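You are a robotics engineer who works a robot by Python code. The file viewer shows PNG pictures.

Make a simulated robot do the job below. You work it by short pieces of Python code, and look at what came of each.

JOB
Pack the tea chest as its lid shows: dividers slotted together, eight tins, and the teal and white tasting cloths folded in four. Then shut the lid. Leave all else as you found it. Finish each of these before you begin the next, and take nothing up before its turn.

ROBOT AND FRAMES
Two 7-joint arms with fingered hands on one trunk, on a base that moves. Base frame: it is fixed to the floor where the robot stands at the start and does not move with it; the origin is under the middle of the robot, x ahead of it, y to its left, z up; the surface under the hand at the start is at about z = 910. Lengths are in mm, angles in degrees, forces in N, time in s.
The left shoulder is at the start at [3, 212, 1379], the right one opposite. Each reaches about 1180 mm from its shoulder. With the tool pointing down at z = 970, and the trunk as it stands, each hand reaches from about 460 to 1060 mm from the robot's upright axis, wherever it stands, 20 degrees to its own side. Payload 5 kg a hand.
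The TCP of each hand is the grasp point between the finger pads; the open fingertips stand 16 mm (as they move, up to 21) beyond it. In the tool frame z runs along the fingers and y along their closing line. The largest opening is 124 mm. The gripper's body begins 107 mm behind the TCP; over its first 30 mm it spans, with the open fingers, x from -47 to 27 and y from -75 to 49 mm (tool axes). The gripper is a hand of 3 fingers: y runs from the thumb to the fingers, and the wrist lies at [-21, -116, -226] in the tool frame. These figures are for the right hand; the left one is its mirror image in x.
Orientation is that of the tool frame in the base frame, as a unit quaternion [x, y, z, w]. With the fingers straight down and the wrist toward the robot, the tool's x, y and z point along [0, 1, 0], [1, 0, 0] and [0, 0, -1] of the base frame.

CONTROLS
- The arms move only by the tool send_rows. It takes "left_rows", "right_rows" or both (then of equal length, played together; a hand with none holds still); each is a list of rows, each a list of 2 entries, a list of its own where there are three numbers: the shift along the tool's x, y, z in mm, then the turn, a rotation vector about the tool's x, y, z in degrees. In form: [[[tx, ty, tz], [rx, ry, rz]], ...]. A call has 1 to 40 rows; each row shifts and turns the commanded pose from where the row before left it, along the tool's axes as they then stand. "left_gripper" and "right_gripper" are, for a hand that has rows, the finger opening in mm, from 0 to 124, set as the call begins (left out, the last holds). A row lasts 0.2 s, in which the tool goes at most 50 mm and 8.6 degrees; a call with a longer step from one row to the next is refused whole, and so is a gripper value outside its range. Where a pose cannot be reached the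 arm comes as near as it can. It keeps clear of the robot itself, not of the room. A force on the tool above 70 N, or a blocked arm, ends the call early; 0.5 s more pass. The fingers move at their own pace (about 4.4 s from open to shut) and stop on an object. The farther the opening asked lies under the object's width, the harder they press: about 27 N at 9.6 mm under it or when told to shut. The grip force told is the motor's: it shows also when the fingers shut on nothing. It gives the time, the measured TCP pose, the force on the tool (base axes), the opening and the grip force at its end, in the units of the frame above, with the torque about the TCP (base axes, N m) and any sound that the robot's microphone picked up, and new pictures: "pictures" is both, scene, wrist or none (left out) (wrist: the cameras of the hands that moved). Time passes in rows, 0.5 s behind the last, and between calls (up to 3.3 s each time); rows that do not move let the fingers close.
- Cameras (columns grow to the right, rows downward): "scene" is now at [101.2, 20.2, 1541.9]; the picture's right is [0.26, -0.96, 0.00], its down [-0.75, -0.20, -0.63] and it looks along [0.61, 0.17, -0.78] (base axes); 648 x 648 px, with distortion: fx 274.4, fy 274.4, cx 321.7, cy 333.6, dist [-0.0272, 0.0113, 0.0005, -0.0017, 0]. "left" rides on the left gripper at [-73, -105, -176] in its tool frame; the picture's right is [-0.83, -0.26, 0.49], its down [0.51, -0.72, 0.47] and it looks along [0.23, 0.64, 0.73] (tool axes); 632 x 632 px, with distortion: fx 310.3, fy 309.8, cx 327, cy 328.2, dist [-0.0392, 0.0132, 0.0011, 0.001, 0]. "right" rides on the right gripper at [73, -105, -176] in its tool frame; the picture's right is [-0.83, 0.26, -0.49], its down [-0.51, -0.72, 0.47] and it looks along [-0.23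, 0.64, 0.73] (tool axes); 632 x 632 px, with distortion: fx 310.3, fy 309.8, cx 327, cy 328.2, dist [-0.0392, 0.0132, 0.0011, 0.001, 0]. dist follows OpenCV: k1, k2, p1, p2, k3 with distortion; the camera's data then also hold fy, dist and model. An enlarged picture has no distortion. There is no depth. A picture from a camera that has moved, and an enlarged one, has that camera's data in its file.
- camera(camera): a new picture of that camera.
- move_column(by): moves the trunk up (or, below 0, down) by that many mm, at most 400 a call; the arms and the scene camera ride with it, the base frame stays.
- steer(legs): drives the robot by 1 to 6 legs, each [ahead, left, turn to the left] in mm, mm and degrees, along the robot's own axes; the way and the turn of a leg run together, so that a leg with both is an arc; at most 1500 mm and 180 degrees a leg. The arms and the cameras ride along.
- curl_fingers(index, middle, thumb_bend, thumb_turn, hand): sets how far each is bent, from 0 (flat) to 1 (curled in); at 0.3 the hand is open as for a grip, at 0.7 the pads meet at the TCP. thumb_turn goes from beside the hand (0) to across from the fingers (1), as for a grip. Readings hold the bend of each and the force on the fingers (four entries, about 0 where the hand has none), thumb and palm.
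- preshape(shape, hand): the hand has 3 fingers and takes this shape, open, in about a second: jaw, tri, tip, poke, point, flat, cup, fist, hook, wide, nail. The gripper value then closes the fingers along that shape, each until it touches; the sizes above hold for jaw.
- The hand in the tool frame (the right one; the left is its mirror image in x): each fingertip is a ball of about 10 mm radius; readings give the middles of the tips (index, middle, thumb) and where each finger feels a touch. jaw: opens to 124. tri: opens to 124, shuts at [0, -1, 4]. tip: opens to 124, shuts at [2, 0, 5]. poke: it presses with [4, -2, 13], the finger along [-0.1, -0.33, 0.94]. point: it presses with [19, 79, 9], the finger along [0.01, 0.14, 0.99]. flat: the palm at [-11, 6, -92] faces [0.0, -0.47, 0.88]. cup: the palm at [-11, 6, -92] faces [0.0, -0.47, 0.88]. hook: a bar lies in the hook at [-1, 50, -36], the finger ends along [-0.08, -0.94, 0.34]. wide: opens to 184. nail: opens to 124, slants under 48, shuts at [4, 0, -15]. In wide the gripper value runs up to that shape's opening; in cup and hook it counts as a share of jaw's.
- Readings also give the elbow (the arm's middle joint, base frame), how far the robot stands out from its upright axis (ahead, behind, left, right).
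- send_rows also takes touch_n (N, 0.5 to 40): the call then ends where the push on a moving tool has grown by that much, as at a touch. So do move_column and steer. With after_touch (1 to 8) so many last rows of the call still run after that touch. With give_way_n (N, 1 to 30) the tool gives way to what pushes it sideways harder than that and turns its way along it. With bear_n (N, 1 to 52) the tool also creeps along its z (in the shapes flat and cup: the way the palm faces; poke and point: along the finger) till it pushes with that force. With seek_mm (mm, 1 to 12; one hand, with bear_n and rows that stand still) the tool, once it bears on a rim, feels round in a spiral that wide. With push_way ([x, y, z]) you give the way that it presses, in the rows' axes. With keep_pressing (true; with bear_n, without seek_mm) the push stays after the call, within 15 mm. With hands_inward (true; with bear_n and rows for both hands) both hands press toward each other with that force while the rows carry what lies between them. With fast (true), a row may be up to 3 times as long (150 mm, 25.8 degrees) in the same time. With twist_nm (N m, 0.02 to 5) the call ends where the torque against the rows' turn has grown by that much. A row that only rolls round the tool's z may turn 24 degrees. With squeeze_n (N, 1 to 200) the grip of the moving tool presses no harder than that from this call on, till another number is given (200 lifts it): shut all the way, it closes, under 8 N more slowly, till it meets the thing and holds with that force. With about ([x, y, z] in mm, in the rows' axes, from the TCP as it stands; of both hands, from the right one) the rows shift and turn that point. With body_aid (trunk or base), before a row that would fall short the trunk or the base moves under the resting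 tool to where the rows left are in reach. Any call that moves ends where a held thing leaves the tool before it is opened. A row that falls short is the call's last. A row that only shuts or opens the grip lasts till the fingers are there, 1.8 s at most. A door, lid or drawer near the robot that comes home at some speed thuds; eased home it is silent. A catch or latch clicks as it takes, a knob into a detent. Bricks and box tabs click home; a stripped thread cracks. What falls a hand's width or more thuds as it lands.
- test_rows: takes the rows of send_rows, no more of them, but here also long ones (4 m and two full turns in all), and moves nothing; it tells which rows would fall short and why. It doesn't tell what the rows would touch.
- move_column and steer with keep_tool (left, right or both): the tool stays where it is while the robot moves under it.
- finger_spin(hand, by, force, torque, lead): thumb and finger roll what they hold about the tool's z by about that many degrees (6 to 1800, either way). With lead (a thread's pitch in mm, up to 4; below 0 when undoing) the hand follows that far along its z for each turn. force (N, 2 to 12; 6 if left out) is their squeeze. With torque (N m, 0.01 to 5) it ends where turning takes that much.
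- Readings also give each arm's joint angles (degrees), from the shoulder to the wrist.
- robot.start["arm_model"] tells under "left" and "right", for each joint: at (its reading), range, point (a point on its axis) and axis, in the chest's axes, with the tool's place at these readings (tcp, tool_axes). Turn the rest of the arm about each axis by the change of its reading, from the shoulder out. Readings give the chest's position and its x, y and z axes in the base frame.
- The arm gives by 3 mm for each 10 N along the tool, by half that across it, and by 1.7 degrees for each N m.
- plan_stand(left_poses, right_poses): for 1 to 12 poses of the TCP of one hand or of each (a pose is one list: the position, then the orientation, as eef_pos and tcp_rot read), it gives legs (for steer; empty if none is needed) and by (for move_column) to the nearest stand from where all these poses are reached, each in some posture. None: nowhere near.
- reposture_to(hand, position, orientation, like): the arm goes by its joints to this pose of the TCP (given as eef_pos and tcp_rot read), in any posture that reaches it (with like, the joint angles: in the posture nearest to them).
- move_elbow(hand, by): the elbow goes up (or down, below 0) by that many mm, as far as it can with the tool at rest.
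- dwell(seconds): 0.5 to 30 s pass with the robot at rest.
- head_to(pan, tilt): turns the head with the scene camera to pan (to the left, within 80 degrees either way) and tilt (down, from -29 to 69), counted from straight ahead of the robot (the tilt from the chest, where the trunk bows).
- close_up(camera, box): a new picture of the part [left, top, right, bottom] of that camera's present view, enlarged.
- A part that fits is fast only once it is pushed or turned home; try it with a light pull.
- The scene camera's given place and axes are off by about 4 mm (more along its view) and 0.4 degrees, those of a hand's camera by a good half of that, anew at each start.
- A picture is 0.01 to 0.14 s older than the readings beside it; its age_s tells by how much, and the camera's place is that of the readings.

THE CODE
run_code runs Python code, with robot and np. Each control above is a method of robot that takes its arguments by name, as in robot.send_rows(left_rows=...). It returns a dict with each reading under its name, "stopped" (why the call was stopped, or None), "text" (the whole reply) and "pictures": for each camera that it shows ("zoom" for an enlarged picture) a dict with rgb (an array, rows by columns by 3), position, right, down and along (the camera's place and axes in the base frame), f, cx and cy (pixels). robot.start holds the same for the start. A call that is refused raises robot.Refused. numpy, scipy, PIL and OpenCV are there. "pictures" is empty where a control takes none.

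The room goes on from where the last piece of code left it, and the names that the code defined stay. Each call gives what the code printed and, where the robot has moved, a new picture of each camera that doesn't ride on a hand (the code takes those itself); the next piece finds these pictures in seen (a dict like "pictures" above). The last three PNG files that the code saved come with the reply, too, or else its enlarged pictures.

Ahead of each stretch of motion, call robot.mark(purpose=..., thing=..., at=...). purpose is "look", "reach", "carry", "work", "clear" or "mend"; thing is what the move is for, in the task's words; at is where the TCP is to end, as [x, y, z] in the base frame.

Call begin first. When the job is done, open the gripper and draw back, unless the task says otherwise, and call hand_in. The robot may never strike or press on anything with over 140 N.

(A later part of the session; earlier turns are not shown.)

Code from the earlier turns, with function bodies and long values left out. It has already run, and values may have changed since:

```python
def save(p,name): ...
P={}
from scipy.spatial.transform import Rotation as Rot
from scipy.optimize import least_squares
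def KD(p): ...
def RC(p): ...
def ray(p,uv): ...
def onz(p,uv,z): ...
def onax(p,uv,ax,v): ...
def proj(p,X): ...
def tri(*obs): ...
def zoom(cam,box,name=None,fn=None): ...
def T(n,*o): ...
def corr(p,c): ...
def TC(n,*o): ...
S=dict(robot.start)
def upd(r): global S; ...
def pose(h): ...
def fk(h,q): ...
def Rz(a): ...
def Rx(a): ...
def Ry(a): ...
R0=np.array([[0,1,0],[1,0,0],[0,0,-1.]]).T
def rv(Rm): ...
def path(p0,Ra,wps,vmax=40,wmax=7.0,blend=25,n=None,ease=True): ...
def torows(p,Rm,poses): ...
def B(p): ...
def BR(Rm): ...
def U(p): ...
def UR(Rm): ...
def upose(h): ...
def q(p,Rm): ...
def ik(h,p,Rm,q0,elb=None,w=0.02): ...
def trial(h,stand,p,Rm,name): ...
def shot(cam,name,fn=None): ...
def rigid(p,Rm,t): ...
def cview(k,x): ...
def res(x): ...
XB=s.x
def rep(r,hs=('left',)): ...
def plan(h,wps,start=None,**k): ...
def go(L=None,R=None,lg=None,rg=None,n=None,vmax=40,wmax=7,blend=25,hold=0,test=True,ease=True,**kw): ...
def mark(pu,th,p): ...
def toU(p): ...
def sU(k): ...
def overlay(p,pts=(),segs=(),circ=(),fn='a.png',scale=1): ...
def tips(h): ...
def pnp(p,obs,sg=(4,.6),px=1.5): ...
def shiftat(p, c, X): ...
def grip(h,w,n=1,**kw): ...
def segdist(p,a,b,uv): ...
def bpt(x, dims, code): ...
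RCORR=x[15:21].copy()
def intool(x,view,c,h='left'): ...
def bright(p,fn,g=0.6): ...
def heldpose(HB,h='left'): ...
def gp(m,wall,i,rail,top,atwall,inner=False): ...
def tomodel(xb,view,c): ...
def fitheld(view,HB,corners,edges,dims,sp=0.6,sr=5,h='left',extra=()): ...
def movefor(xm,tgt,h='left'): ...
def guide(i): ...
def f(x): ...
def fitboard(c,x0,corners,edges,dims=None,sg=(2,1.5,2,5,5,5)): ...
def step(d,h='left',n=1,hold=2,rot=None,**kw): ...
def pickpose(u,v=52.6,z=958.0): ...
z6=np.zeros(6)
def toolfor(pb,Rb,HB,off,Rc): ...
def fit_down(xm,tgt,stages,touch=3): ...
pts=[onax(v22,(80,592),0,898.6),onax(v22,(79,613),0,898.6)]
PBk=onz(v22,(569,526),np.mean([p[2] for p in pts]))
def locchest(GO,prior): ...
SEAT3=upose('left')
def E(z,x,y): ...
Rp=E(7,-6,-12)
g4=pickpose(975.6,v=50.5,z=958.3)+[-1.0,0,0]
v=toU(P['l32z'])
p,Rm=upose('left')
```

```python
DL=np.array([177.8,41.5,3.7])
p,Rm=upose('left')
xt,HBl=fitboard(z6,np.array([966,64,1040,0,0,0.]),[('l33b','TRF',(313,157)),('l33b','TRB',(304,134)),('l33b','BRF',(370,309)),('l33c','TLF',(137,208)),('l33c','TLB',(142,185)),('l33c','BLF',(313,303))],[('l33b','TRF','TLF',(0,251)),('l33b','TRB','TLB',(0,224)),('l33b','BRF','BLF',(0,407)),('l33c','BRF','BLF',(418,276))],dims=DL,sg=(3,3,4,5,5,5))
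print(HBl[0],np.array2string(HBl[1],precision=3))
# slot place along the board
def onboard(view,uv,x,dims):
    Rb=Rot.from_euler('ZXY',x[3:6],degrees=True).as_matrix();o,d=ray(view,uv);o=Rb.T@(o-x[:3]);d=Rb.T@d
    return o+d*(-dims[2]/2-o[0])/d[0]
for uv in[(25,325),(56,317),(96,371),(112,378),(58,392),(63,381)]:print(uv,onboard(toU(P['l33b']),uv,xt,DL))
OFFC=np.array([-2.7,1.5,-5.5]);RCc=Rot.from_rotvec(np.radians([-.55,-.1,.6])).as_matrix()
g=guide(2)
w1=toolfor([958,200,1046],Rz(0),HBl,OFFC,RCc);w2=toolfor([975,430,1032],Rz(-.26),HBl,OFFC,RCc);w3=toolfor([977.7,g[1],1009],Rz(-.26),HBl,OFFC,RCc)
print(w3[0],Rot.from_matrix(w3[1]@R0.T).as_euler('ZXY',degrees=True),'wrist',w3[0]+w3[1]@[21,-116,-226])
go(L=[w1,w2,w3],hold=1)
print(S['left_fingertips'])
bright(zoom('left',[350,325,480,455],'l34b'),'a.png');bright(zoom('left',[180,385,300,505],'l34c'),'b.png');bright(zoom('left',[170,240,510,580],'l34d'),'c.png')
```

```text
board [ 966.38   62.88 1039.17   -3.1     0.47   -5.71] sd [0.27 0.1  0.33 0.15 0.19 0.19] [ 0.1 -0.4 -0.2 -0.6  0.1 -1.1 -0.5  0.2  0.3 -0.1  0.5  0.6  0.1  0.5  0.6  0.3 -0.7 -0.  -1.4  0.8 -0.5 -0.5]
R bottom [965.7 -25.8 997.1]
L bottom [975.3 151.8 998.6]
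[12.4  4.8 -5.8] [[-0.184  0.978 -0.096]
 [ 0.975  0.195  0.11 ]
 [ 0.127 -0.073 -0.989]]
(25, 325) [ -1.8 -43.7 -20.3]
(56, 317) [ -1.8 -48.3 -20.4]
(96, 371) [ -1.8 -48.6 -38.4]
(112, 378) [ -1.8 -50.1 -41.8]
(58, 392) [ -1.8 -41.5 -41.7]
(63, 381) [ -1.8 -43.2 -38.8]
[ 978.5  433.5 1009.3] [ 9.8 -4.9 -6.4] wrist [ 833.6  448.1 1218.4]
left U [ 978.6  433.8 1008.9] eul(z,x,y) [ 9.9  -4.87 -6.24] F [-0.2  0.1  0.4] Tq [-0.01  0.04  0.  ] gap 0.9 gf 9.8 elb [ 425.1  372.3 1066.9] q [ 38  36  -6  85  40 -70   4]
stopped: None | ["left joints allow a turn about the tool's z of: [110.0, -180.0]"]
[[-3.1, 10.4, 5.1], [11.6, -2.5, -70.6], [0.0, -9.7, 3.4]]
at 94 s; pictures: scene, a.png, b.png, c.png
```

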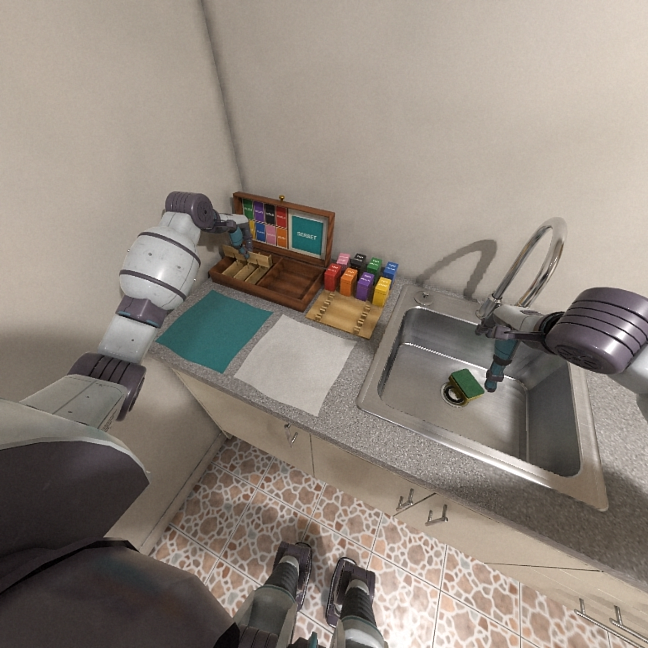

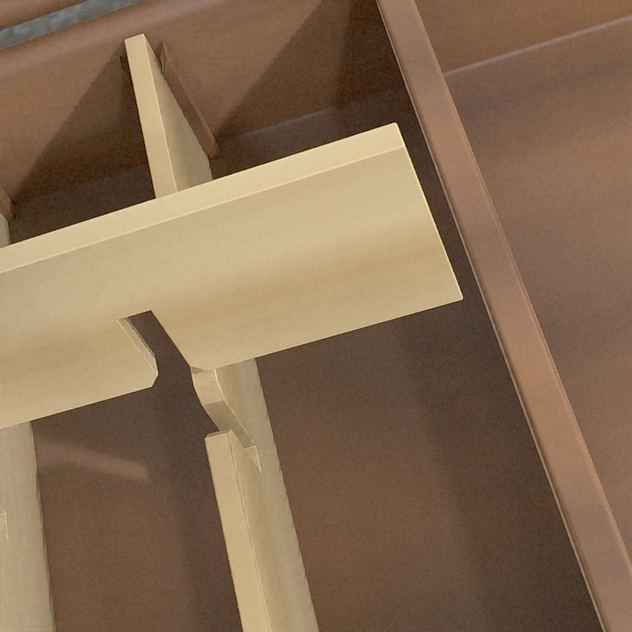

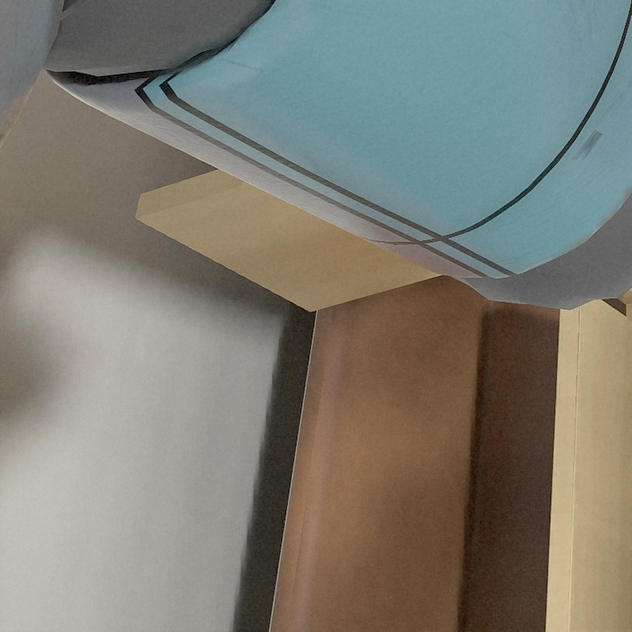

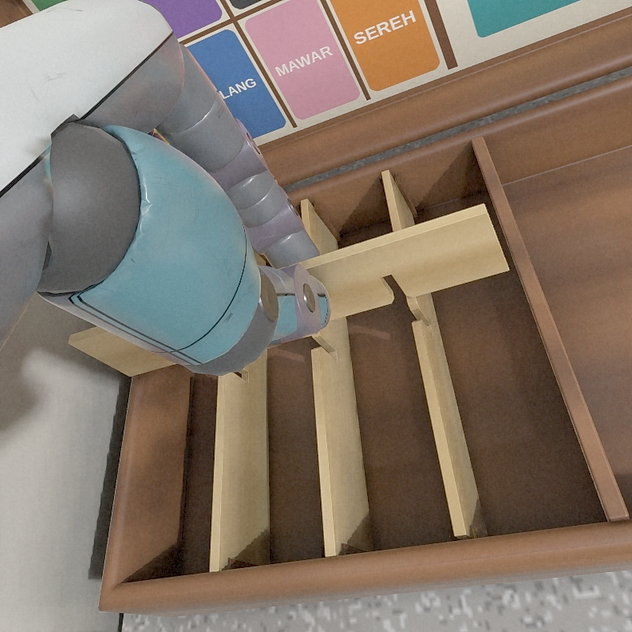

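```python
def dtop(i,du,dv):
    g=guide(i);return np.array([g[0]+du,g[1]+dv-.0045*du,958.8])
c34=locchest([('l34b',dtop(3,78.4,1.85),(124,40)),('l34b',dtop(3,78.4,-1.85),(143,35)),('l34b',dtop(3,-4.3,1.85),(205,437)),('l34b',dtop(3,-4.3,-1.85),(227,431)),('l34b',('b',3,'b',0,0),(213,158)),
('l34d',dtop(2,78.4,1.85),(300,201)),('l34d',dtop(2,-4.3,1.85),(311,350)),('l34d',dtop(2,-4.3,-1.85),(322,347)),('l34d',PBk,(471,140)),('l34d',pts[0],(609,522)),('l34d',pts[1],(628,518))],np.array([-2.7,2.5,-4,-.55,-.1,.6]))
xm,HBl=fitboard(c34,np.array([977.7,448.4,1009,0,0,0.]),[('l34b','TRF',(404,146)),('l34b','TRB',(396,123)),('l34b','BRF',(463,299)),('l34c','TLF',(135,217)),('l34c','TLB',(141,194)),('l34c','BLF',(313,312))],[('l34b','TRF','TLF',(0,274)),('l34b','TRB','TLB',(0,247)),('l34b','BRF','BLF',(0,429)),('l34c','BRF','BLF',(442,275))],dims=DL,sg=(3,3,4,5,5,5))
print(guide(1),guide(2),guide(3))
zoom('scene',[212,228,288,304],'s34z','a.png')
segs=[(bpt(xm,DL,a),bpt(xm,DL,b)) for a,b in[('TRF','TLF'),('BRF','BLF'),('TRF','BRF'),('TLF','BLF')]]
overlay(sU('s34z'),[dtop(i,du,dv) for i in(1,2,3) for du in(78.4,-4.3,4.3) for dv in(-1.85,)]+pts+[PBk],segs,fn='b.png')
```

```text
cam [-0.99  3.17 -3.6  -0.68 -0.35  0.42] res [ 0.5  0.6 -0.  -0.2 -0.5  1.8  0.2  1.9  5.1 -1.2 -0.8 -0.5 -1.8 -0.7 -4.   0.  -0.1 -0.7 -0.2 -2.7  0.3 -1.6]
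board [ 979.95  449.5  1010.4     0.61   -0.26   -0.09] sd [0.24 0.1  0.35 0.14 0.2  0.19] [ 0.7  0.4  0.4  0.1 -0.1 -0.   0.1 -0.2 -0.3 -0.2  0.5  0.3  0.7  0.5  0.1  0.3 -1.  -0.7 -1.3  1.3  0.1 -0.2]
R bottom [981.  360.4 969.3]
L bottom [979.1 538.2 968.5]
[977.9 495.  954.6] [977.7 448.4 954.6] [977.5 401.9 954.6]
at 94 s; pictures: a.png, b.png
```

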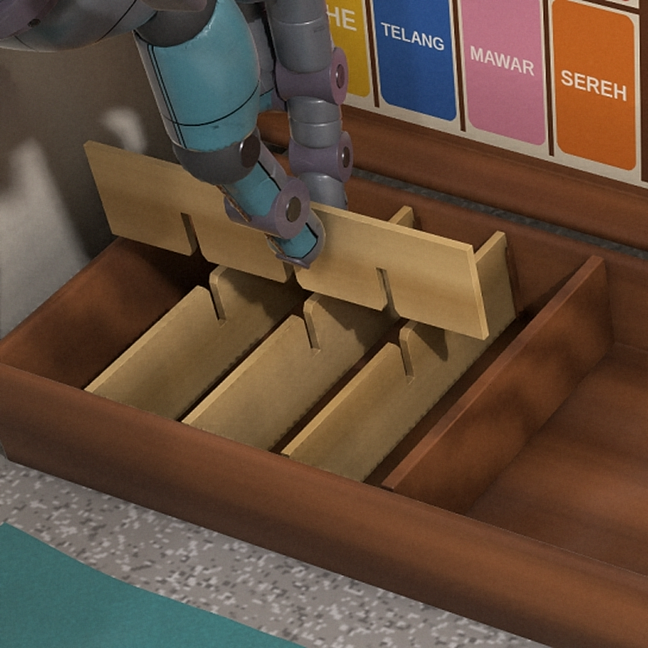

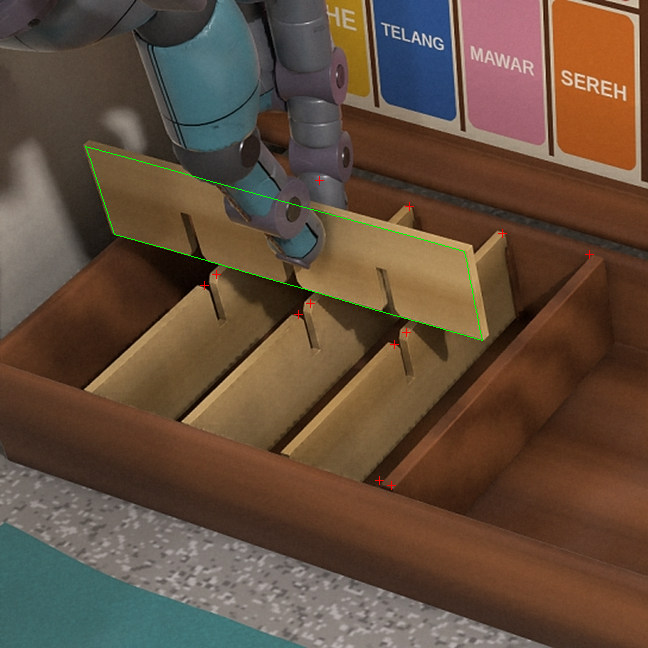

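```python
g=guide(2)
w,F0,e=fit_down(xm,[978.2,g[1],1004.5,-.26,0,0],None)
mark('work','long divider',upose('left')[0]-[0,0,45])
r=step([e[0],e[1],-16],n=5,hold=2,touch_n=3)
bright(zoom('left',[350,325,480,455],'l35b'),'a.png');zoom('scene',[212,228,288,304],'s35z','b.png')
```

```text
left U [ 977.1  432.8 1003.5] eul(z,x,y) [ 9.16 -4.9  -6.18] F [0.2 0.2 0.4] Tq [-0.02  0.1  -0.03] gap 0.9 gf 9.8 elb [ 421.8  371.8 1066.1] q [ 38  36  -6  85  40 -70   3]
stopped: None | ["left joints allow a turn about the tool's z of: [110.0, -180.0]"]
err [-0.5 -0.  -0.6]
left U [976.9 432.4 986.8] eul(z,x,y) [ 9.16 -4.9  -6.18] F [0.4 0.1 0.5] Tq [-0.03  0.13 -0.02] gap 0.9 gf 10.1 elb [ 418.3  368.6 1059.9] q [ 37  36  -6  84  40 -68   3]
stopped: None | ["left joints allow a turn about the tool's z of: [110.0, -180.0]"]
at 97 s; pictures: scene, a.png, b.png
```

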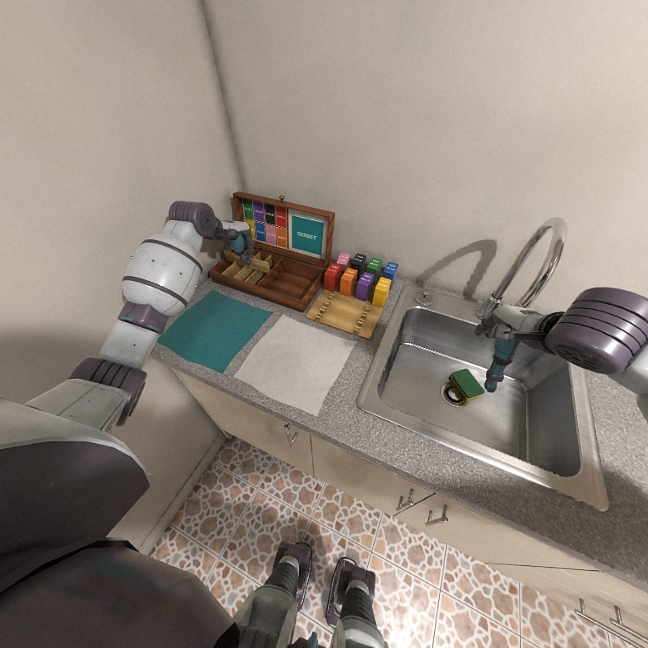

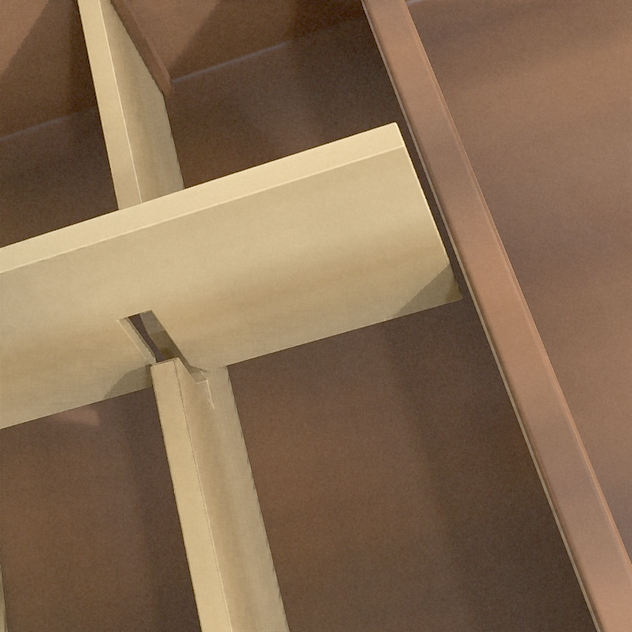

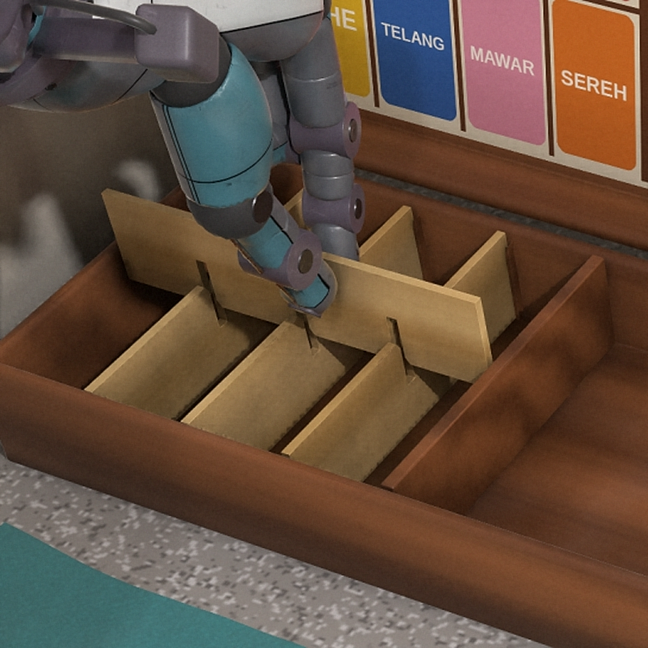

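```python
r=step([0,0,-34],n=10,hold=2,touch_n=6)
print(S['left_finger forces'],r.get('left_touch'))
bright(zoom('left',[350,325,480,455],'l36b'),'a.png');zoom('scene',[212,228,288,304],'s36z','b.png')
```

```text
left U [976.9 432.8 956.5] eul(z,x,y) [ 9.   -4.89 -6.19] F [-0.6 -0.9  3.5] Tq [-0.01  0.09 -0.01] gap 0.9 gf 10.1 elb [ 413.4  363.3 1052. ] q [ 35  35  -6  82  40 -65   2]
stopped: stopped in row 12 (left hand): the force on the tool changed by as much as was asked; the commanded pose now lies on the row's line, as far along as the tool got | ["left joints allow a turn about the tool's z of: [100.0, -170.0]", "stopped in row 12 (left hand): the force on the tool changed by as much as was asked; the commanded pose now lies on the row's line, as far along as the tool got"]
[8.8, 0.0, 0.0, 0.1, 9.3, 0.0] [[-2.3, 3.5, 3.1], None, [-2.3, -0.5, 3.9]]
at 100 s; pictures: scene, a.png, b.png
```

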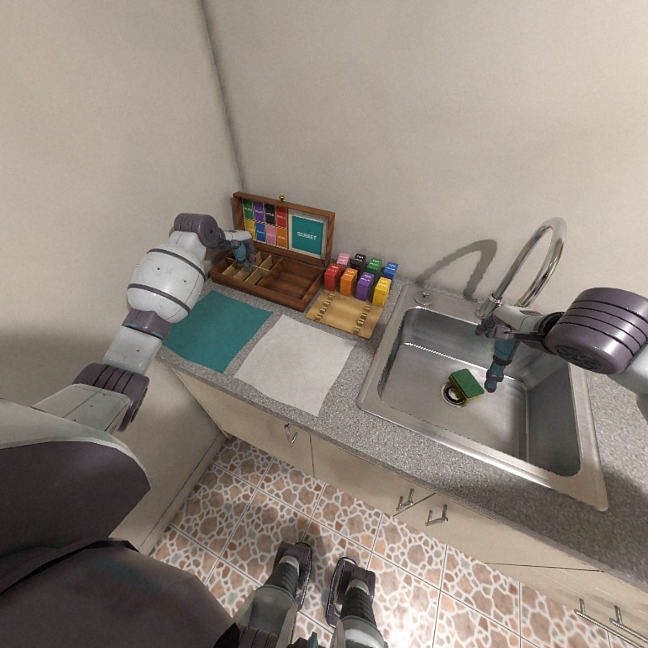

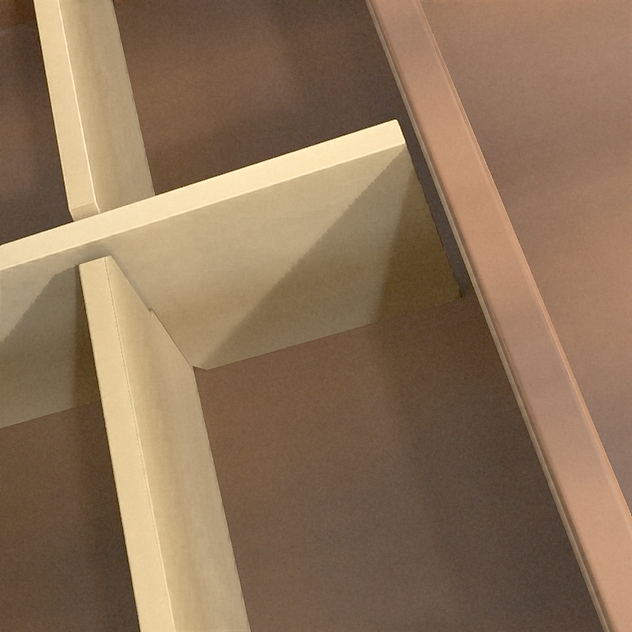

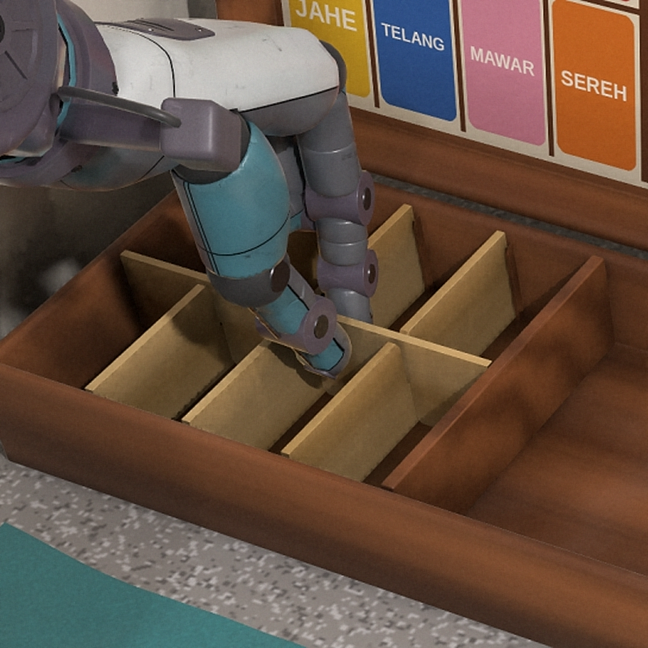

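```python
zoom('scene',[318,244,408,334],'s37z','a.png');zoom('right',[20,10,270,260],'r37z','b.png');shot('left','l37','c.png')
```

```text
at 100 s; pictures: a.png, b.png, c.png
```

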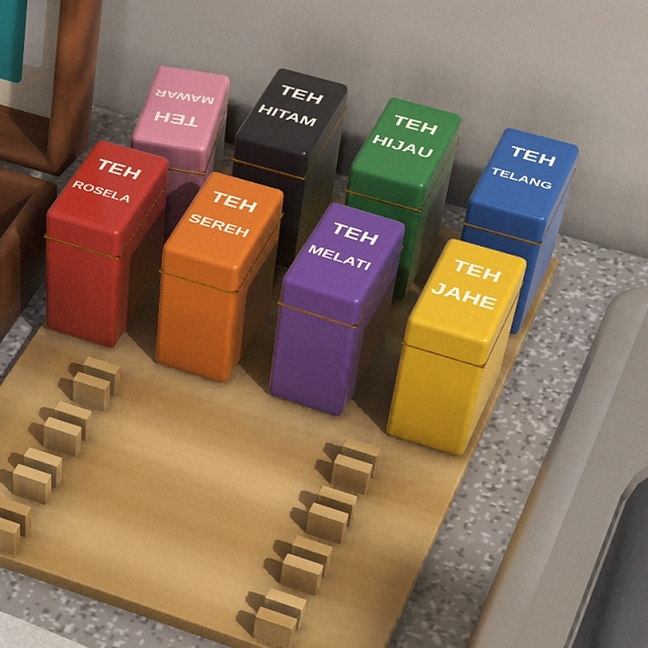

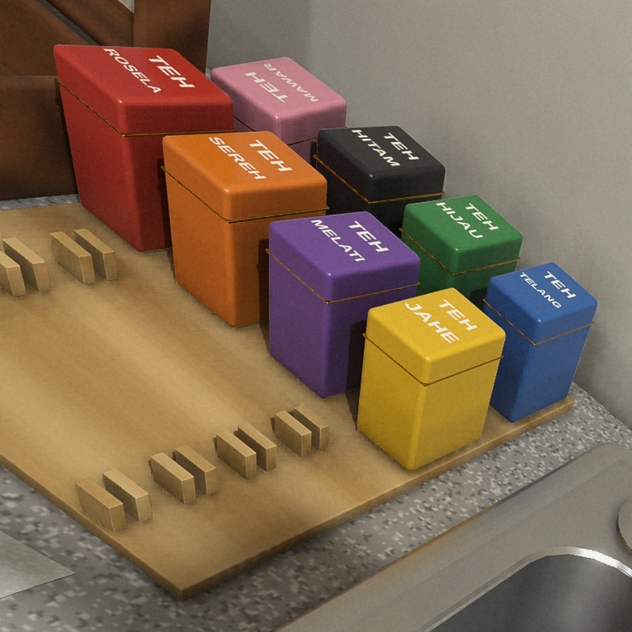

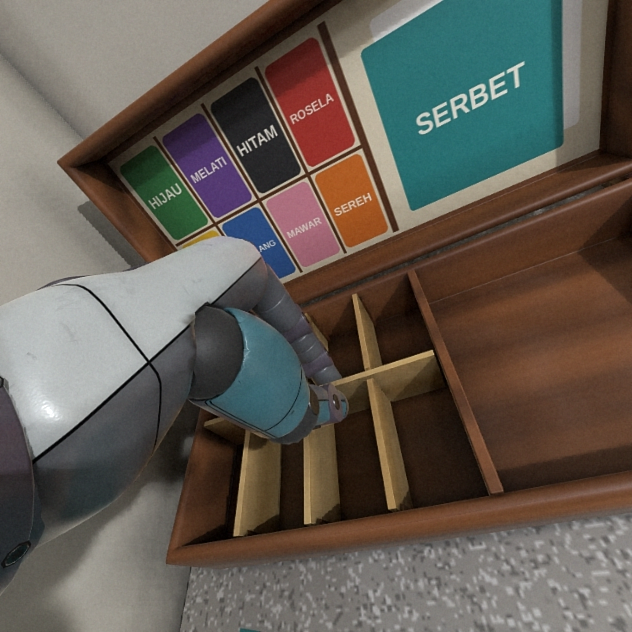

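```python
sv=sU('s37z');rv_=corr(toU(P['r37z']),RCORR);r0v=toU(cview('r0z3',XB));r0w=toU(cview('r0z4',XB))
TO={'ROSELA':[(sv,'FL',(45,237)),(sv,'FR',(122,256)),(rv_,'FL',(54,77)),(rv_,'FR',(124,135)),(rv_,'BR',(234,130))],
'SEREH':[(sv,'FL',(160,272)),(sv,'FR',(237,291)),(sv,'BR',(281,218)),(rv_,'FL',(162,164)),(rv_,'FR',(227,222)),(rv_,'BR',(327,208))],
'MELATI':[(sv,'FL',(278,305)),(sv,'FR',(357,325)),(sv,'BR',(403,249)),(rv_,'FL',(267,249)),(rv_,'FR',(327,302)),(rv_,'BR',(419,280))],
'JAHE':[(sv,'FL',(402,343)),(sv,'FR',(482,366)),(rv_,'FL',(364,334)),(rv_,'FR',(425,384)),(rv_,'BR',(503,355))],
'MAWAR':[(sv,'FR',(205,177)),(sv,'BR',(228,110)),(r0v,'FR',(425,317)),(rv_,'BR',(347,127))],
'HITAM':[(sv,'FL',(234,160)),(sv,'FR',(304,178)),(sv,'BR',(347,119)),(rv_,'FL',(314,153)),(rv_,'FR',(372,203)),(rv_,'BR',(444,192)),(r0v,'FL',(472,307)),(r0v,'FR',(611,387))],
'HIJAU':[(sv,'FL',(347,191)),(sv,'FR',(420,209)),(rv_,'FL',(400,228)),(rv_,'FR',(454,275)),(rv_,'BR',(520,259)),(r0w,'FL',(169,220)),(r0w,'FR',(301,299))],
'TELANG':[(sv,'FL',(464,223)),(sv,'FR',(541,243)),(sv,'BR',(576,170)),(rv_,'FL',(483,298)),(rv_,'FR',(534,344)),(rv_,'BR',(594,322)),(r0w,'FL',(373,343)),(r0w,'FR',(495,417))]}
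tn=list(TO)
def band(t,k,L,W,z):return np.array([t[0],t[1],z])+Rz(t[2])@[(-.5 if k[0]=='F' else .5)*L,(.5 if k[1]=='L' else -.5)*W,0]
def f(x):
    r=list(x[3:9]/[2,2,2,.3,.3,.3]);rc=corr(rv_,x[3:9])
    for i,n in enumerate(tn):
        for v,k,uv in TO[n]:r+=list((proj(rc if v is rv_ else v,band(x[9+3*i:12+3*i],k,*x[:3]))[0]-uv)/1.5)
    return np.array(r)
x0=np.r_[62,36,976.4,np.zeros(6),1037,150,0,1037,95,0,1037,39,0,1037,-17,0,1110,142,9,1126,95,0,1126,39,0,1126,-17,0]
s=least_squares(f,x0,loss='soft_l1');print(s.x[:9],np.sqrt(np.mean(s.fun**2)))
TIN={n:s.x[9+3*i:12+3*i] for i,n in enumerate(tn)};TL,TW,ZB=s.x[:3]
for n in tn:print(n,TIN[n])
print('yellow top FR',onax(sv,(484,345),0,TIN['JAHE'][0]-30),'bottom',onax(sv,(462,456),0,TIN['JAHE'][0]-30),onax(sv,(388,434),0,TIN['JAHE'][0]-30))
print('back wall',onz(sv,(600,249),913),onz(sv,(110,115),913),onz(corr(rv_,s.x[3:9]),(600,402),913))
l=corr(toU(P['l37']),c34);print('left wall',onz(l,(180,630),912),onz(l,(190,570),912),'chest FL',onz(l,(167,562),960))
l=corr(toU(P['l34d']),c34);print(onz(l,(120,630),912))
print('scene: counter left edge',[onz(sU('s1z3'),uv,913) for uv in[(20,323)]],onz(sU('s1z2'),(0,494),913),onz(sU('s1z2'),(50,452),913))
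```

```text
[ 57.8  35.7 976.    0.1  -0.6  -0.3   0.    0.1  -0.1] 1.2128190825397054
ROSELA [1035.7  149.6    0.4]
SEREH [1035.3   94.    -0.1]
MELATI [1037.    38.6   -1.9]
JAHE [1035.3  -16.9   -0.1]
MAWAR [1104.6  142.4    9.9]
HITAM [1123.5   93.9   -0.5]
HIJAU [1123.8   38.5   -0.5]
TELANG [1123.4  -17.5   -0.5]
yellow top FR [1005.3  -33.   988. ] bottom [1005.3  -34.8  923.5] [1005.3   -0.8  923.1]
back wall [1182.4  -53.5  913. ] [1182.9  209.7  913. ] [1186.9  -41.9  913. ]
left wall [861.3 569.5 912. ] [892.9 570.6 912. ] chest FL [891.8 541.8 960. ]
[888.4 571.5 912. ]
scene: counter left edge [array([576.8, 566.1, 913. ])] [850.4 570.8 913. ] [905.2 568.5 913. ]
at 100 s; pictures: none, as the robot has not moved
```

```python
def go2(h,wps,pre=0,post=0,g=None,**k):
    kw={x:k.pop(x) for x in list(k) if x in('touch_n','squeeze_n','bear_n','give_way_n','after_touch')}
    rows=[[[0,0,0],[0,0,0]]]*pre+plan(h,wps,**k)+[[[0,0,0],[0,0,0]]]*post
    t=robot.test_rows(**{h+'_rows':rows})['text']
    if 'short' in t:print(t);raise RuntimeError('not in reach')
    if g is not None:kw[h+'_gripper']=g
    r=upd(robot.send_rows(**{h+'_rows':rows},**kw));rep(r,(h,));return r
RT=E(1.7,15,-4)
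OFFR=np.array([-3.0,2.7,-2.7])
def tinpick(n):return np.array([TIN[n][0]-OFFR[0],TIN[n][1]-OFFR[1]-.5,986.0])
p,Rm=upose('left');gq=tinpick('MELATI');print(gq)
mark('clear','long divider',p+[0,0,60])
r=grip('left',12)
mark('reach','MELATI tin',gq)
go2('left',[(p+[0,0,65],Rm),([1000,200,1050],E(3,10,-4)),(gq+[0,10,55],RT),(gq+[0,0,28],RT)],g=67,blend=18,post=1)
print(S['left_fingertips'])
zoom('left',[200,240,480,520],'l38z','a.png');bright(zoom('scene',[212,228,288,304],'s38z'),'b.png',.8);zoom('right',[20,10,270,260],'r38z','c.png')
```

```text
[1040.    35.4  986. ]
left U [977.3 433.6 958.7] eul(z,x,y) [ 9.16 -4.9  -6.18] F [0.  0.2 0.4] Tq [-0.03  0.06 -0.02] gap 13.0 gf 0.1 elb [ 414.5  363.  1053.1] q [ 36  35  -6  82  40 -66   2]
stopped: None | ["left joints allow a turn about the tool's z of: [110.0, -170.0]"]
[[-2.0, 16.1, 4.5], [12.9, -4.2, -57.0], [0.3, -15.2, 2.9]] [0.1, 0.0, 0.0, 0.0, 0.1, 0.1]
left U [1038.7   34.8 1011.5] eul(z,x,y) [ 1.87 14.93 -4.32] F [-0.2  0.   0.2] Tq [-0.03  0.02 -0.01] gap 64.6 gf 0.1 elb [ 556.3  197.4 1044.9] q [ 48  13 -37  93   5 -88  22]
stopped: None | ["left joints allow a turn about the tool's z of: [200.0, -110.0]"]
[[0.2, 42.5, 4.9], [12.9, -4.2, -57.0], [0.8, -43.6, 2.9]]
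at 106 s; pictures: scene, a.png, b.png, c.png
```

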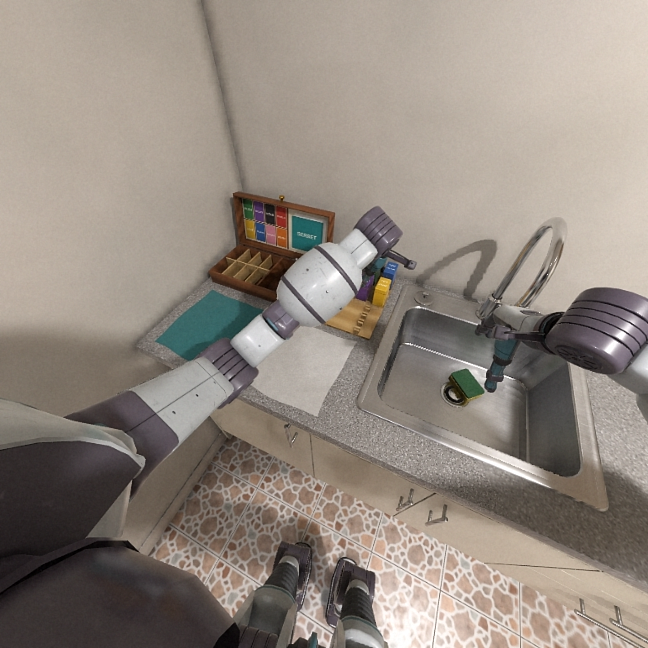

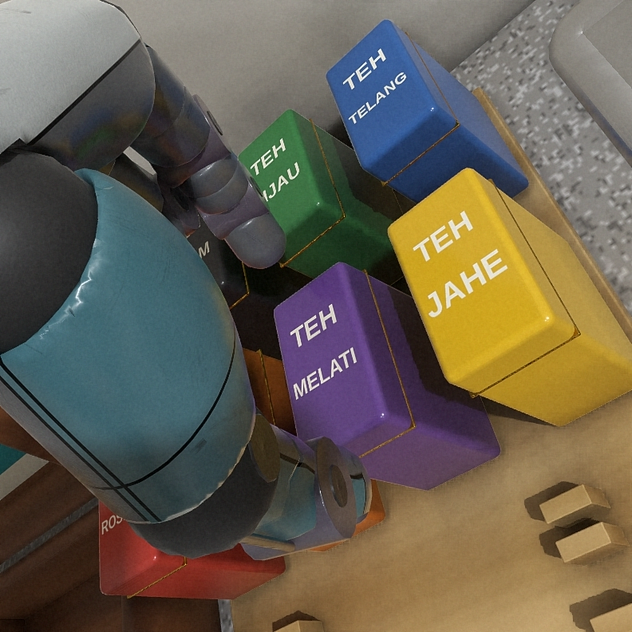

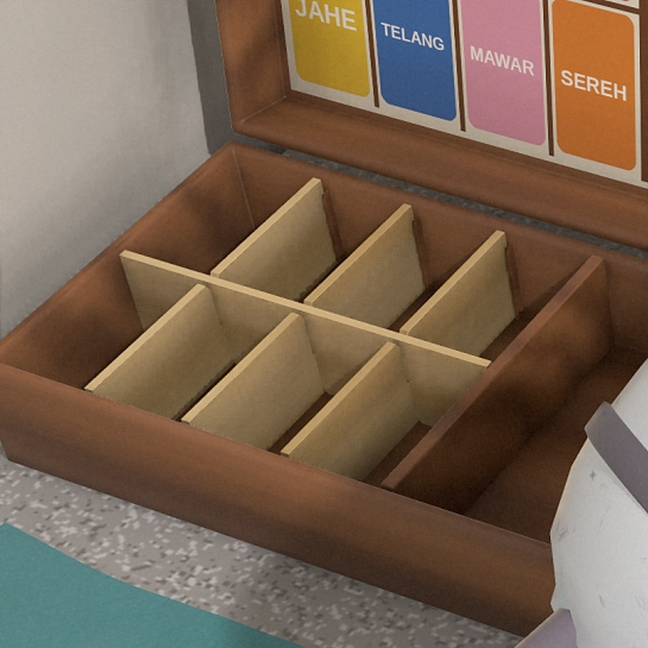

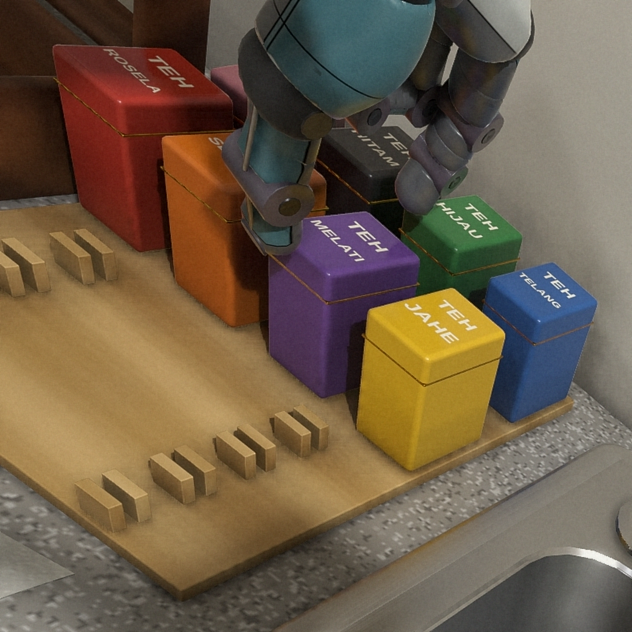

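```python
def bc(n,k):return band(TIN[n],k,TL,TW,ZB)
v=toU(P['l38z'])
c38,e=pnp(v,[(bc('MELATI','FR'),(413,427)),(bc('MELATI','BR'),(366,274)),(bc('JAHE','FR'),(581,335)),(bc('JAHE','FL'),(469,398)),(bc('TELANG','FR'),(459,124)),(bc('TELANG','FL'),(384,184)),(bc('HIJAU','FR'),(346,215)),(bc('HIJAU','FL'),(280,266)),(bc('HITAM','FR'),(247,293)),(bc('ROSELA','FR'),(187,563)),(bc('ROSELA','FL'),(127,597))])
print(np.array2string(c38,precision=2),e,shiftat(v,c38,np.array([1040,35,986])))
vv=corr(v,c38)
print('top edge',onax(vv,(385,420),1,TIN['MELATI'][1]-17.0+1),onax(vv,(545,330),1,TIN['JAHE'][1]-16))
```

```text
[-2.57  1.97 -1.   -0.8  -0.18  0.74] 1.04305394061826 [-3.5  1.1 -2.3]
top edge [1007.6   22.6  989. ] [1003.2  -32.9  994.4]
at 106 s; pictures: none, as the robot has not moved
```

```python
OFFT=np.array([-3.5,1.1,-2.3]);MID=np.array([.5,-.55,3.9])
def tinpick(n,Rt=None):
    Rt=RT if Rt is None else Rt;m=Rt@MID
    return np.array([TIN[n][0]-OFFT[0]-m[0],TIN[n][1]-OFFT[1]-m[1],985.8])
COL={1:518.0,2:471.7,3:425.2,4:378.8};ROW={'b':1017.5,'f':933.0}
OFFK=np.array([-.5,.3,-3.6])
def tinplace(c,rw,Rt=None):
    Rt=RT if Rt is None else Rt;m=Rt@MID
    return np.array([ROW[rw]-OFFK[0]-m[0],COL[c]-OFFK[1]-m[1],983.5])
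gq=tinpick('MELATI');print(gq)
go(L=[(gq+[0,0,12],RT),(gq,RT)],n=5,blend=4,touch_n=5)
assert abs(upose('left')[0][2]-gq[2])<2.5
r=grip('left',0,squeeze_n=10);print(r.get('left_touch'))
zoom('left',[270,300,450,480],'l39z')
pq=tinplace(2,'b');RP=Rz(1.6)@RT
mark('carry','MELATI tin',pq)
go(L=[(gq+[0,0,84],RT),([1000,200,1072],RP),(pq+[-8,-25,80],RP),(pq+[0,0,68],RP),(pq+[0,0,52],RP)],blend=14,vmax=36,hold=1)
print(S['left_fingertips'])
bright(zoom('left',[220,270,520,570],'l40z'),'a.png',.7);bright(zoom('scene',[212,218,298,304],'s40z'),'b.png',.8);save(P['l39z'],'c.png')
```

```text
[1040.8   36.1  985.8]
left U [1041.3   36.1  985.9] eul(z,x,y) [ 1.87 14.93 -4.32] F [-0.3 -0.4  0.6] Tq [0.02 0.04 0.01] gap 64.6 gf 0.0 elb [ 549.3  195.8 1037.1] q [ 47  13 -38  92   4 -85  22]
stopped: None | ["left joints allow a turn about the tool's z of: [190.0, -110.0]"]
left U [1041.3   36.2  986. ] eul(z,x,y) [ 1.87 14.93 -4.32] F [-0.3 -0.4  0.4] Tq [0.02 0.02 0.02] gap 54.5 gf 9.9 elb [ 549.3  195.8 1037.1] q [ 47  13 -38  92   4 -85  22]
stopped: None | ["left joints allow a turn about the tool's z of: [190.0, -110.0]"]
[[0.2, 37.0, 5.1], [12.9, -5.0, -63.1], [-0.2, -37.8, 2.7]] [10.2, 0.0, 0.2, 0.1, 10.1, 0.1]
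[[1.4, 30.3, 5.4], None, [-0.3, -29.6, 4.0]]
left U [1020.5  470.7 1036.3] eul(z,x,y) [ 2.92 15.25 -3.43] F [-0.2 -0.2 -0.5] Tq [ 0.02 -0.01  0.01] gap 54.5 gf 9.9 elb [ 476.   379.1 1112.1] q [ 48  37 -17  78  30 -71  -6]
stopped: None | ["left joints allow a turn about the tool's z of: [90.0, -150.0]"]
[[0.2, 37.0, 5.1], [12.2, -2.8, -70.6], [-0.2, -37.8, 2.7]]
at 113 s; pictures: scene, a.png, b.png, c.png
```

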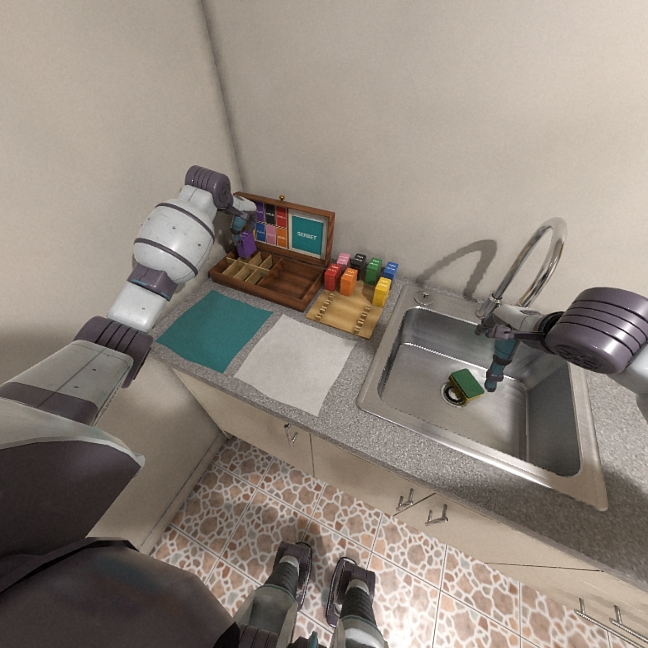

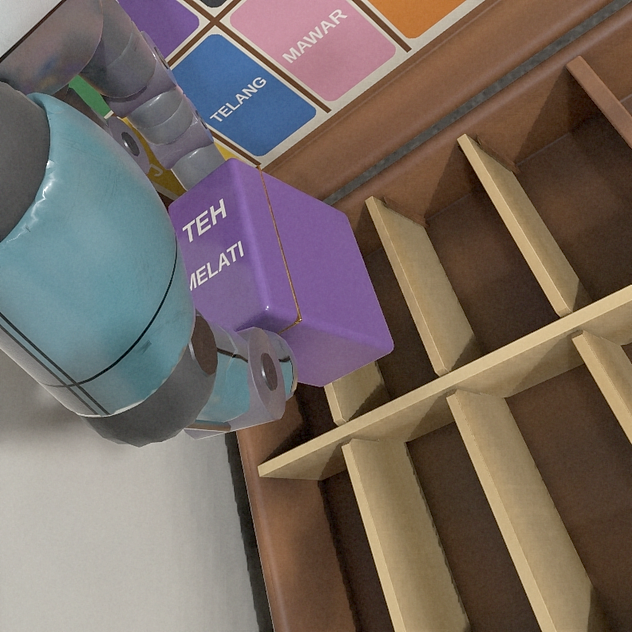

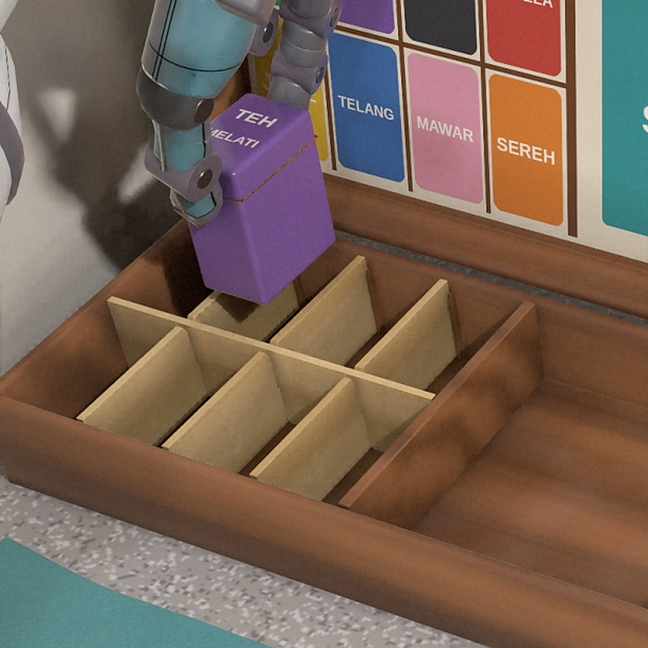

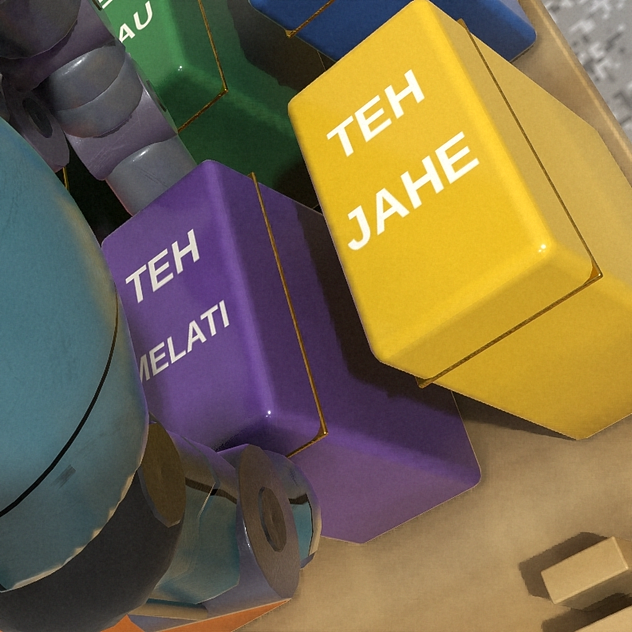

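```python
def rerender(pa,pb,uv):
    # same camera mount: pixel of picture pa -> pixel of picture pb
    return ((np.array(uv)-[pa['cx'],pa['cy']])/pa['f']*pb['f']+[pb['cx'],pb['cy']])
for uv,o in[((326,433),(301,320)),((253,172),(261,168)),((480,480),(393,349))]:print(rerender(P['l39z'],P['l40z'],uv),o)
v=toU(P['l40z'])
c40,e=pnp(v,[(dtop(2,78.4,1.85),(365,201)),(dtop(2,78.4,-1.85),(373,196)),(dtop(3,78.4,1.85),(457,140)),(dtop(3,78.4,-1.85),(465,134)),(dtop(1,-4.8,1.85),(341,447)),(dtop(1,-4.8,-1.85),(353,440)),(dtop(2,-4.8,1.85),(447,397)),(dtop(2,-4.8,-1.85),(458,391)),(dtop(3,-4.8,1.85),(573,339)),(dtop(3,-4.8,-1.85),(583,333)),(PBk,(568,64)),(np.array([976.8,537.3,958.8]),(260,475))])
p,Rm=upose('left');sh=shiftat(v,c40,p);print(np.array2string(c40,precision=2),e,sh)
print('tin middle in model',p+Rm@MID+sh,'want',ROW['b'],COL[2],' yaw',-1.9+2.92-1.87+c40[5]-c38[5],'roll',15.25-14.93+c40[3]-c38[3],'pitch',-3.43+4.32+c40[4]-c38[4])
```

```text
[300.3 320.4] (301, 320)
[256.9 165.5] (261, 168)
[391.7 348.3] (393, 349)
[-1.94  2.15 -0.6  -0.79 -0.18  0.14] 1.6887142563149784 [-1.8  0.4 -1.9]
tin middle in model [1018.4  472.6 1030.8] want 1017.5 471.7  yaw -1.4544344329684225 roll 0.3309266655469282 pitch 0.890936880161282
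at 113 s; pictures: none, as the robot has not moved
```

```python
OFFK=np.array([-1.8,.4,-1.9])
def setdown(c,rw,Rt,name,free=True):
    pq=tinplace(c,rw,Rt)
    go(L=[(pq+[0,0,42],Rt),(pq+[0,0,8],Rt)],n=5,blend=4) if free else None
    r=go(L=[(pq+[0,0,-6],Rt)],n=4,touch_n=3,ease=False)
    z=upose('left')[0][2];print('seat z',z,S['left_finger forces'])
    assert z<984.5
    return pq
RP=Rz(2.3)@RT
p,Rm=upose('left');pq=tinplace(2,'b',RP)
go(L=[(pq+[0,0,44],RP),(pq+[0,0,-6],RP)],n=11,blend=4,touch_n=3.5)
print(S['left_finger forces'],S['left_fingertips'])
bright(zoom('left',[220,270,520,570],'l41z'),'a.png',.7);bright(zoom('scene',[212,218,298,304],'s41z'),'b.png',.8)
```

```text
left U [1020.1  469.7  983.9] eul(z,x,y) [ 4.07 14.9  -4.12] F [ 0.2 -0.1 -0.1] Tq [-0.01  0.08  0.  ] gap 54.8 gf 9.8 elb [ 464.3  369.7 1092. ] q [ 45  36 -17  76  28 -66  -5]
stopped: stopped in row 11 (left hand): the force on the tool changed by as much as was asked; the commanded pose now lies on the row's line, as far along as the tool got | ["left joints allow a turn about the tool's z of: [90.0, -140.0]", "stopped in row 11 (left hand): the force on the tool changed by as much as was asked; the commanded pose now lies on the row's line, as far along as the tool got"]
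[9.6, 0.0, 0.1, 0.1, 9.7, 0.0] [[0.2, 37.0, 5.1], [12.2, -2.8, -70.6], [-0.2, -37.8, 2.7]]
at 116 s; pictures: scene, a.png, b.png
```

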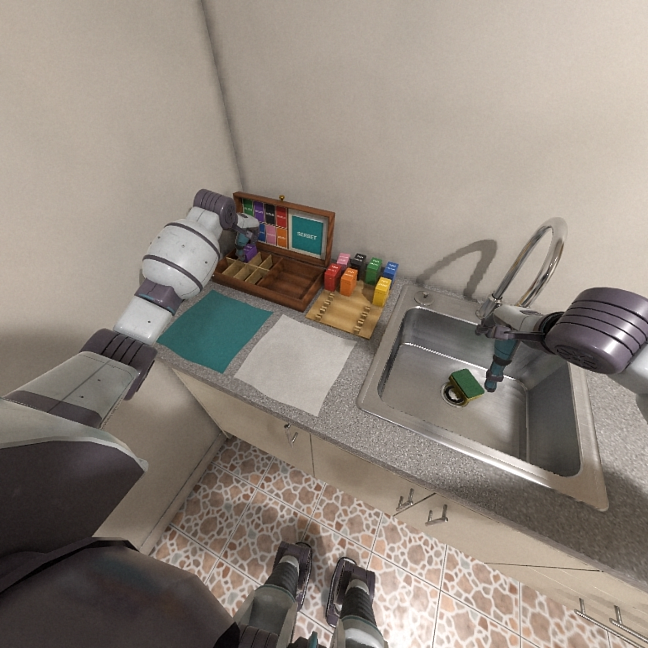

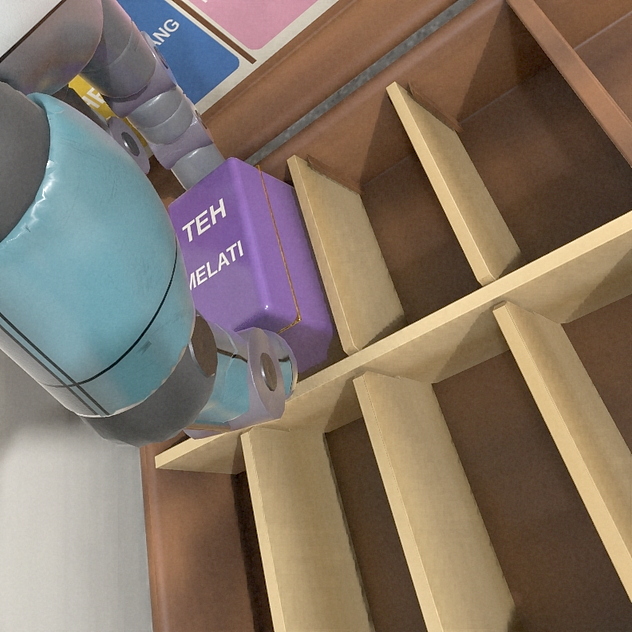

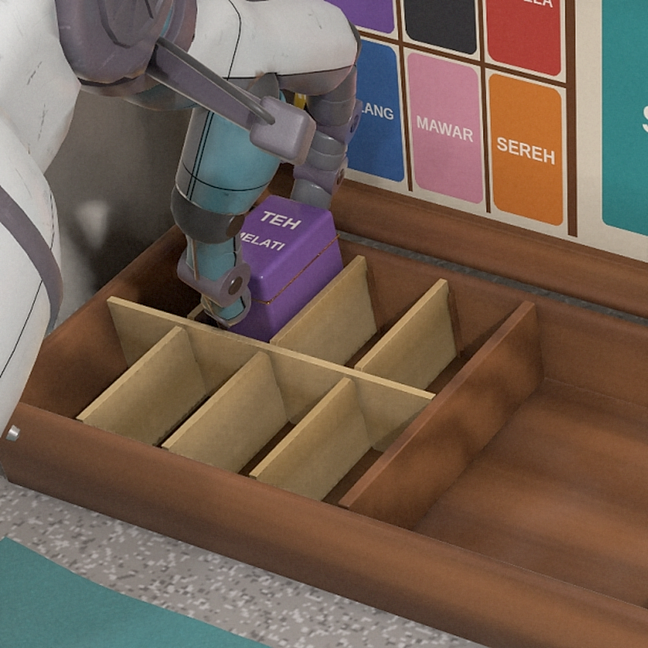

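```python
def release(name,w=65):
    mark('clear',name+' tin',upose('left')[0]+[0,0,45]);return grip('left',w)
RB=E(1.9,15,-6)
release('MELATI');print(S['left_finger forces'])
p,Rm=upose('left');gq=tinpick('HIJAU',RB);print(gq)
mark('reach','HIJAU tin',gq)
go2('left',[(p+[-2,0,52],Rm),([1015,220,1045],RB),(gq+[-25,25,50],RB),(gq+[-3,0,28],RB)],g=68,blend=18,post=1)
print(S['left_fingertips'])
zoom('left',[200,240,480,520],'l42z','a.png');bright(zoom('scene',[212,218,298,304],'s42z'),'b.png',.8);zoom('right',[90,0,310,220],'r42z','c.png')
```

```text
left U [1020.   469.7  986.1] eul(z,x,y) [ 4.07 14.9  -4.12] F [-0.1 -0.3  0.3] Tq [0.02 0.03 0.01] gap 65.2 gf 0.1 elb [ 464.4  370.7 1093. ] q [ 45  36 -17  76  28 -66  -5]
stopped: None | ["left joints allow a turn about the tool's z of: [90.0, -140.0]"]
[[-0.5, 42.8, 5.4], [12.9, -5.9, -58.7], [-0.3, -42.5, 3.0]] [0.1, 0.0, 0.0, 0.0, 0.0, 0.0]
[0.1, 0.0, 0.0, 0.0, 0.0, 0.0]
[1127.5   35.9  985.8]
left U [1123.6   35.5 1013.8] eul(z,x,y) [ 2.04 15.16 -6.09] F [-0.1 -0.5  0.3] Tq [0.05 0.04 0.04] gap 67.4 gf 0.0 elb [ 604.6  176.2 1088. ] q [ 56  10 -39  78   6 -78  21]
stopped: None | ["left joints allow a turn about the tool's z of: [110.0, -110.0]"]
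[[-0.5, 42.8, 5.4], [12.6, -5.1, -57.5], [0.4, -45.1, 3.2]]
at 122 s; pictures: scene, a.png, b.png, c.png
```

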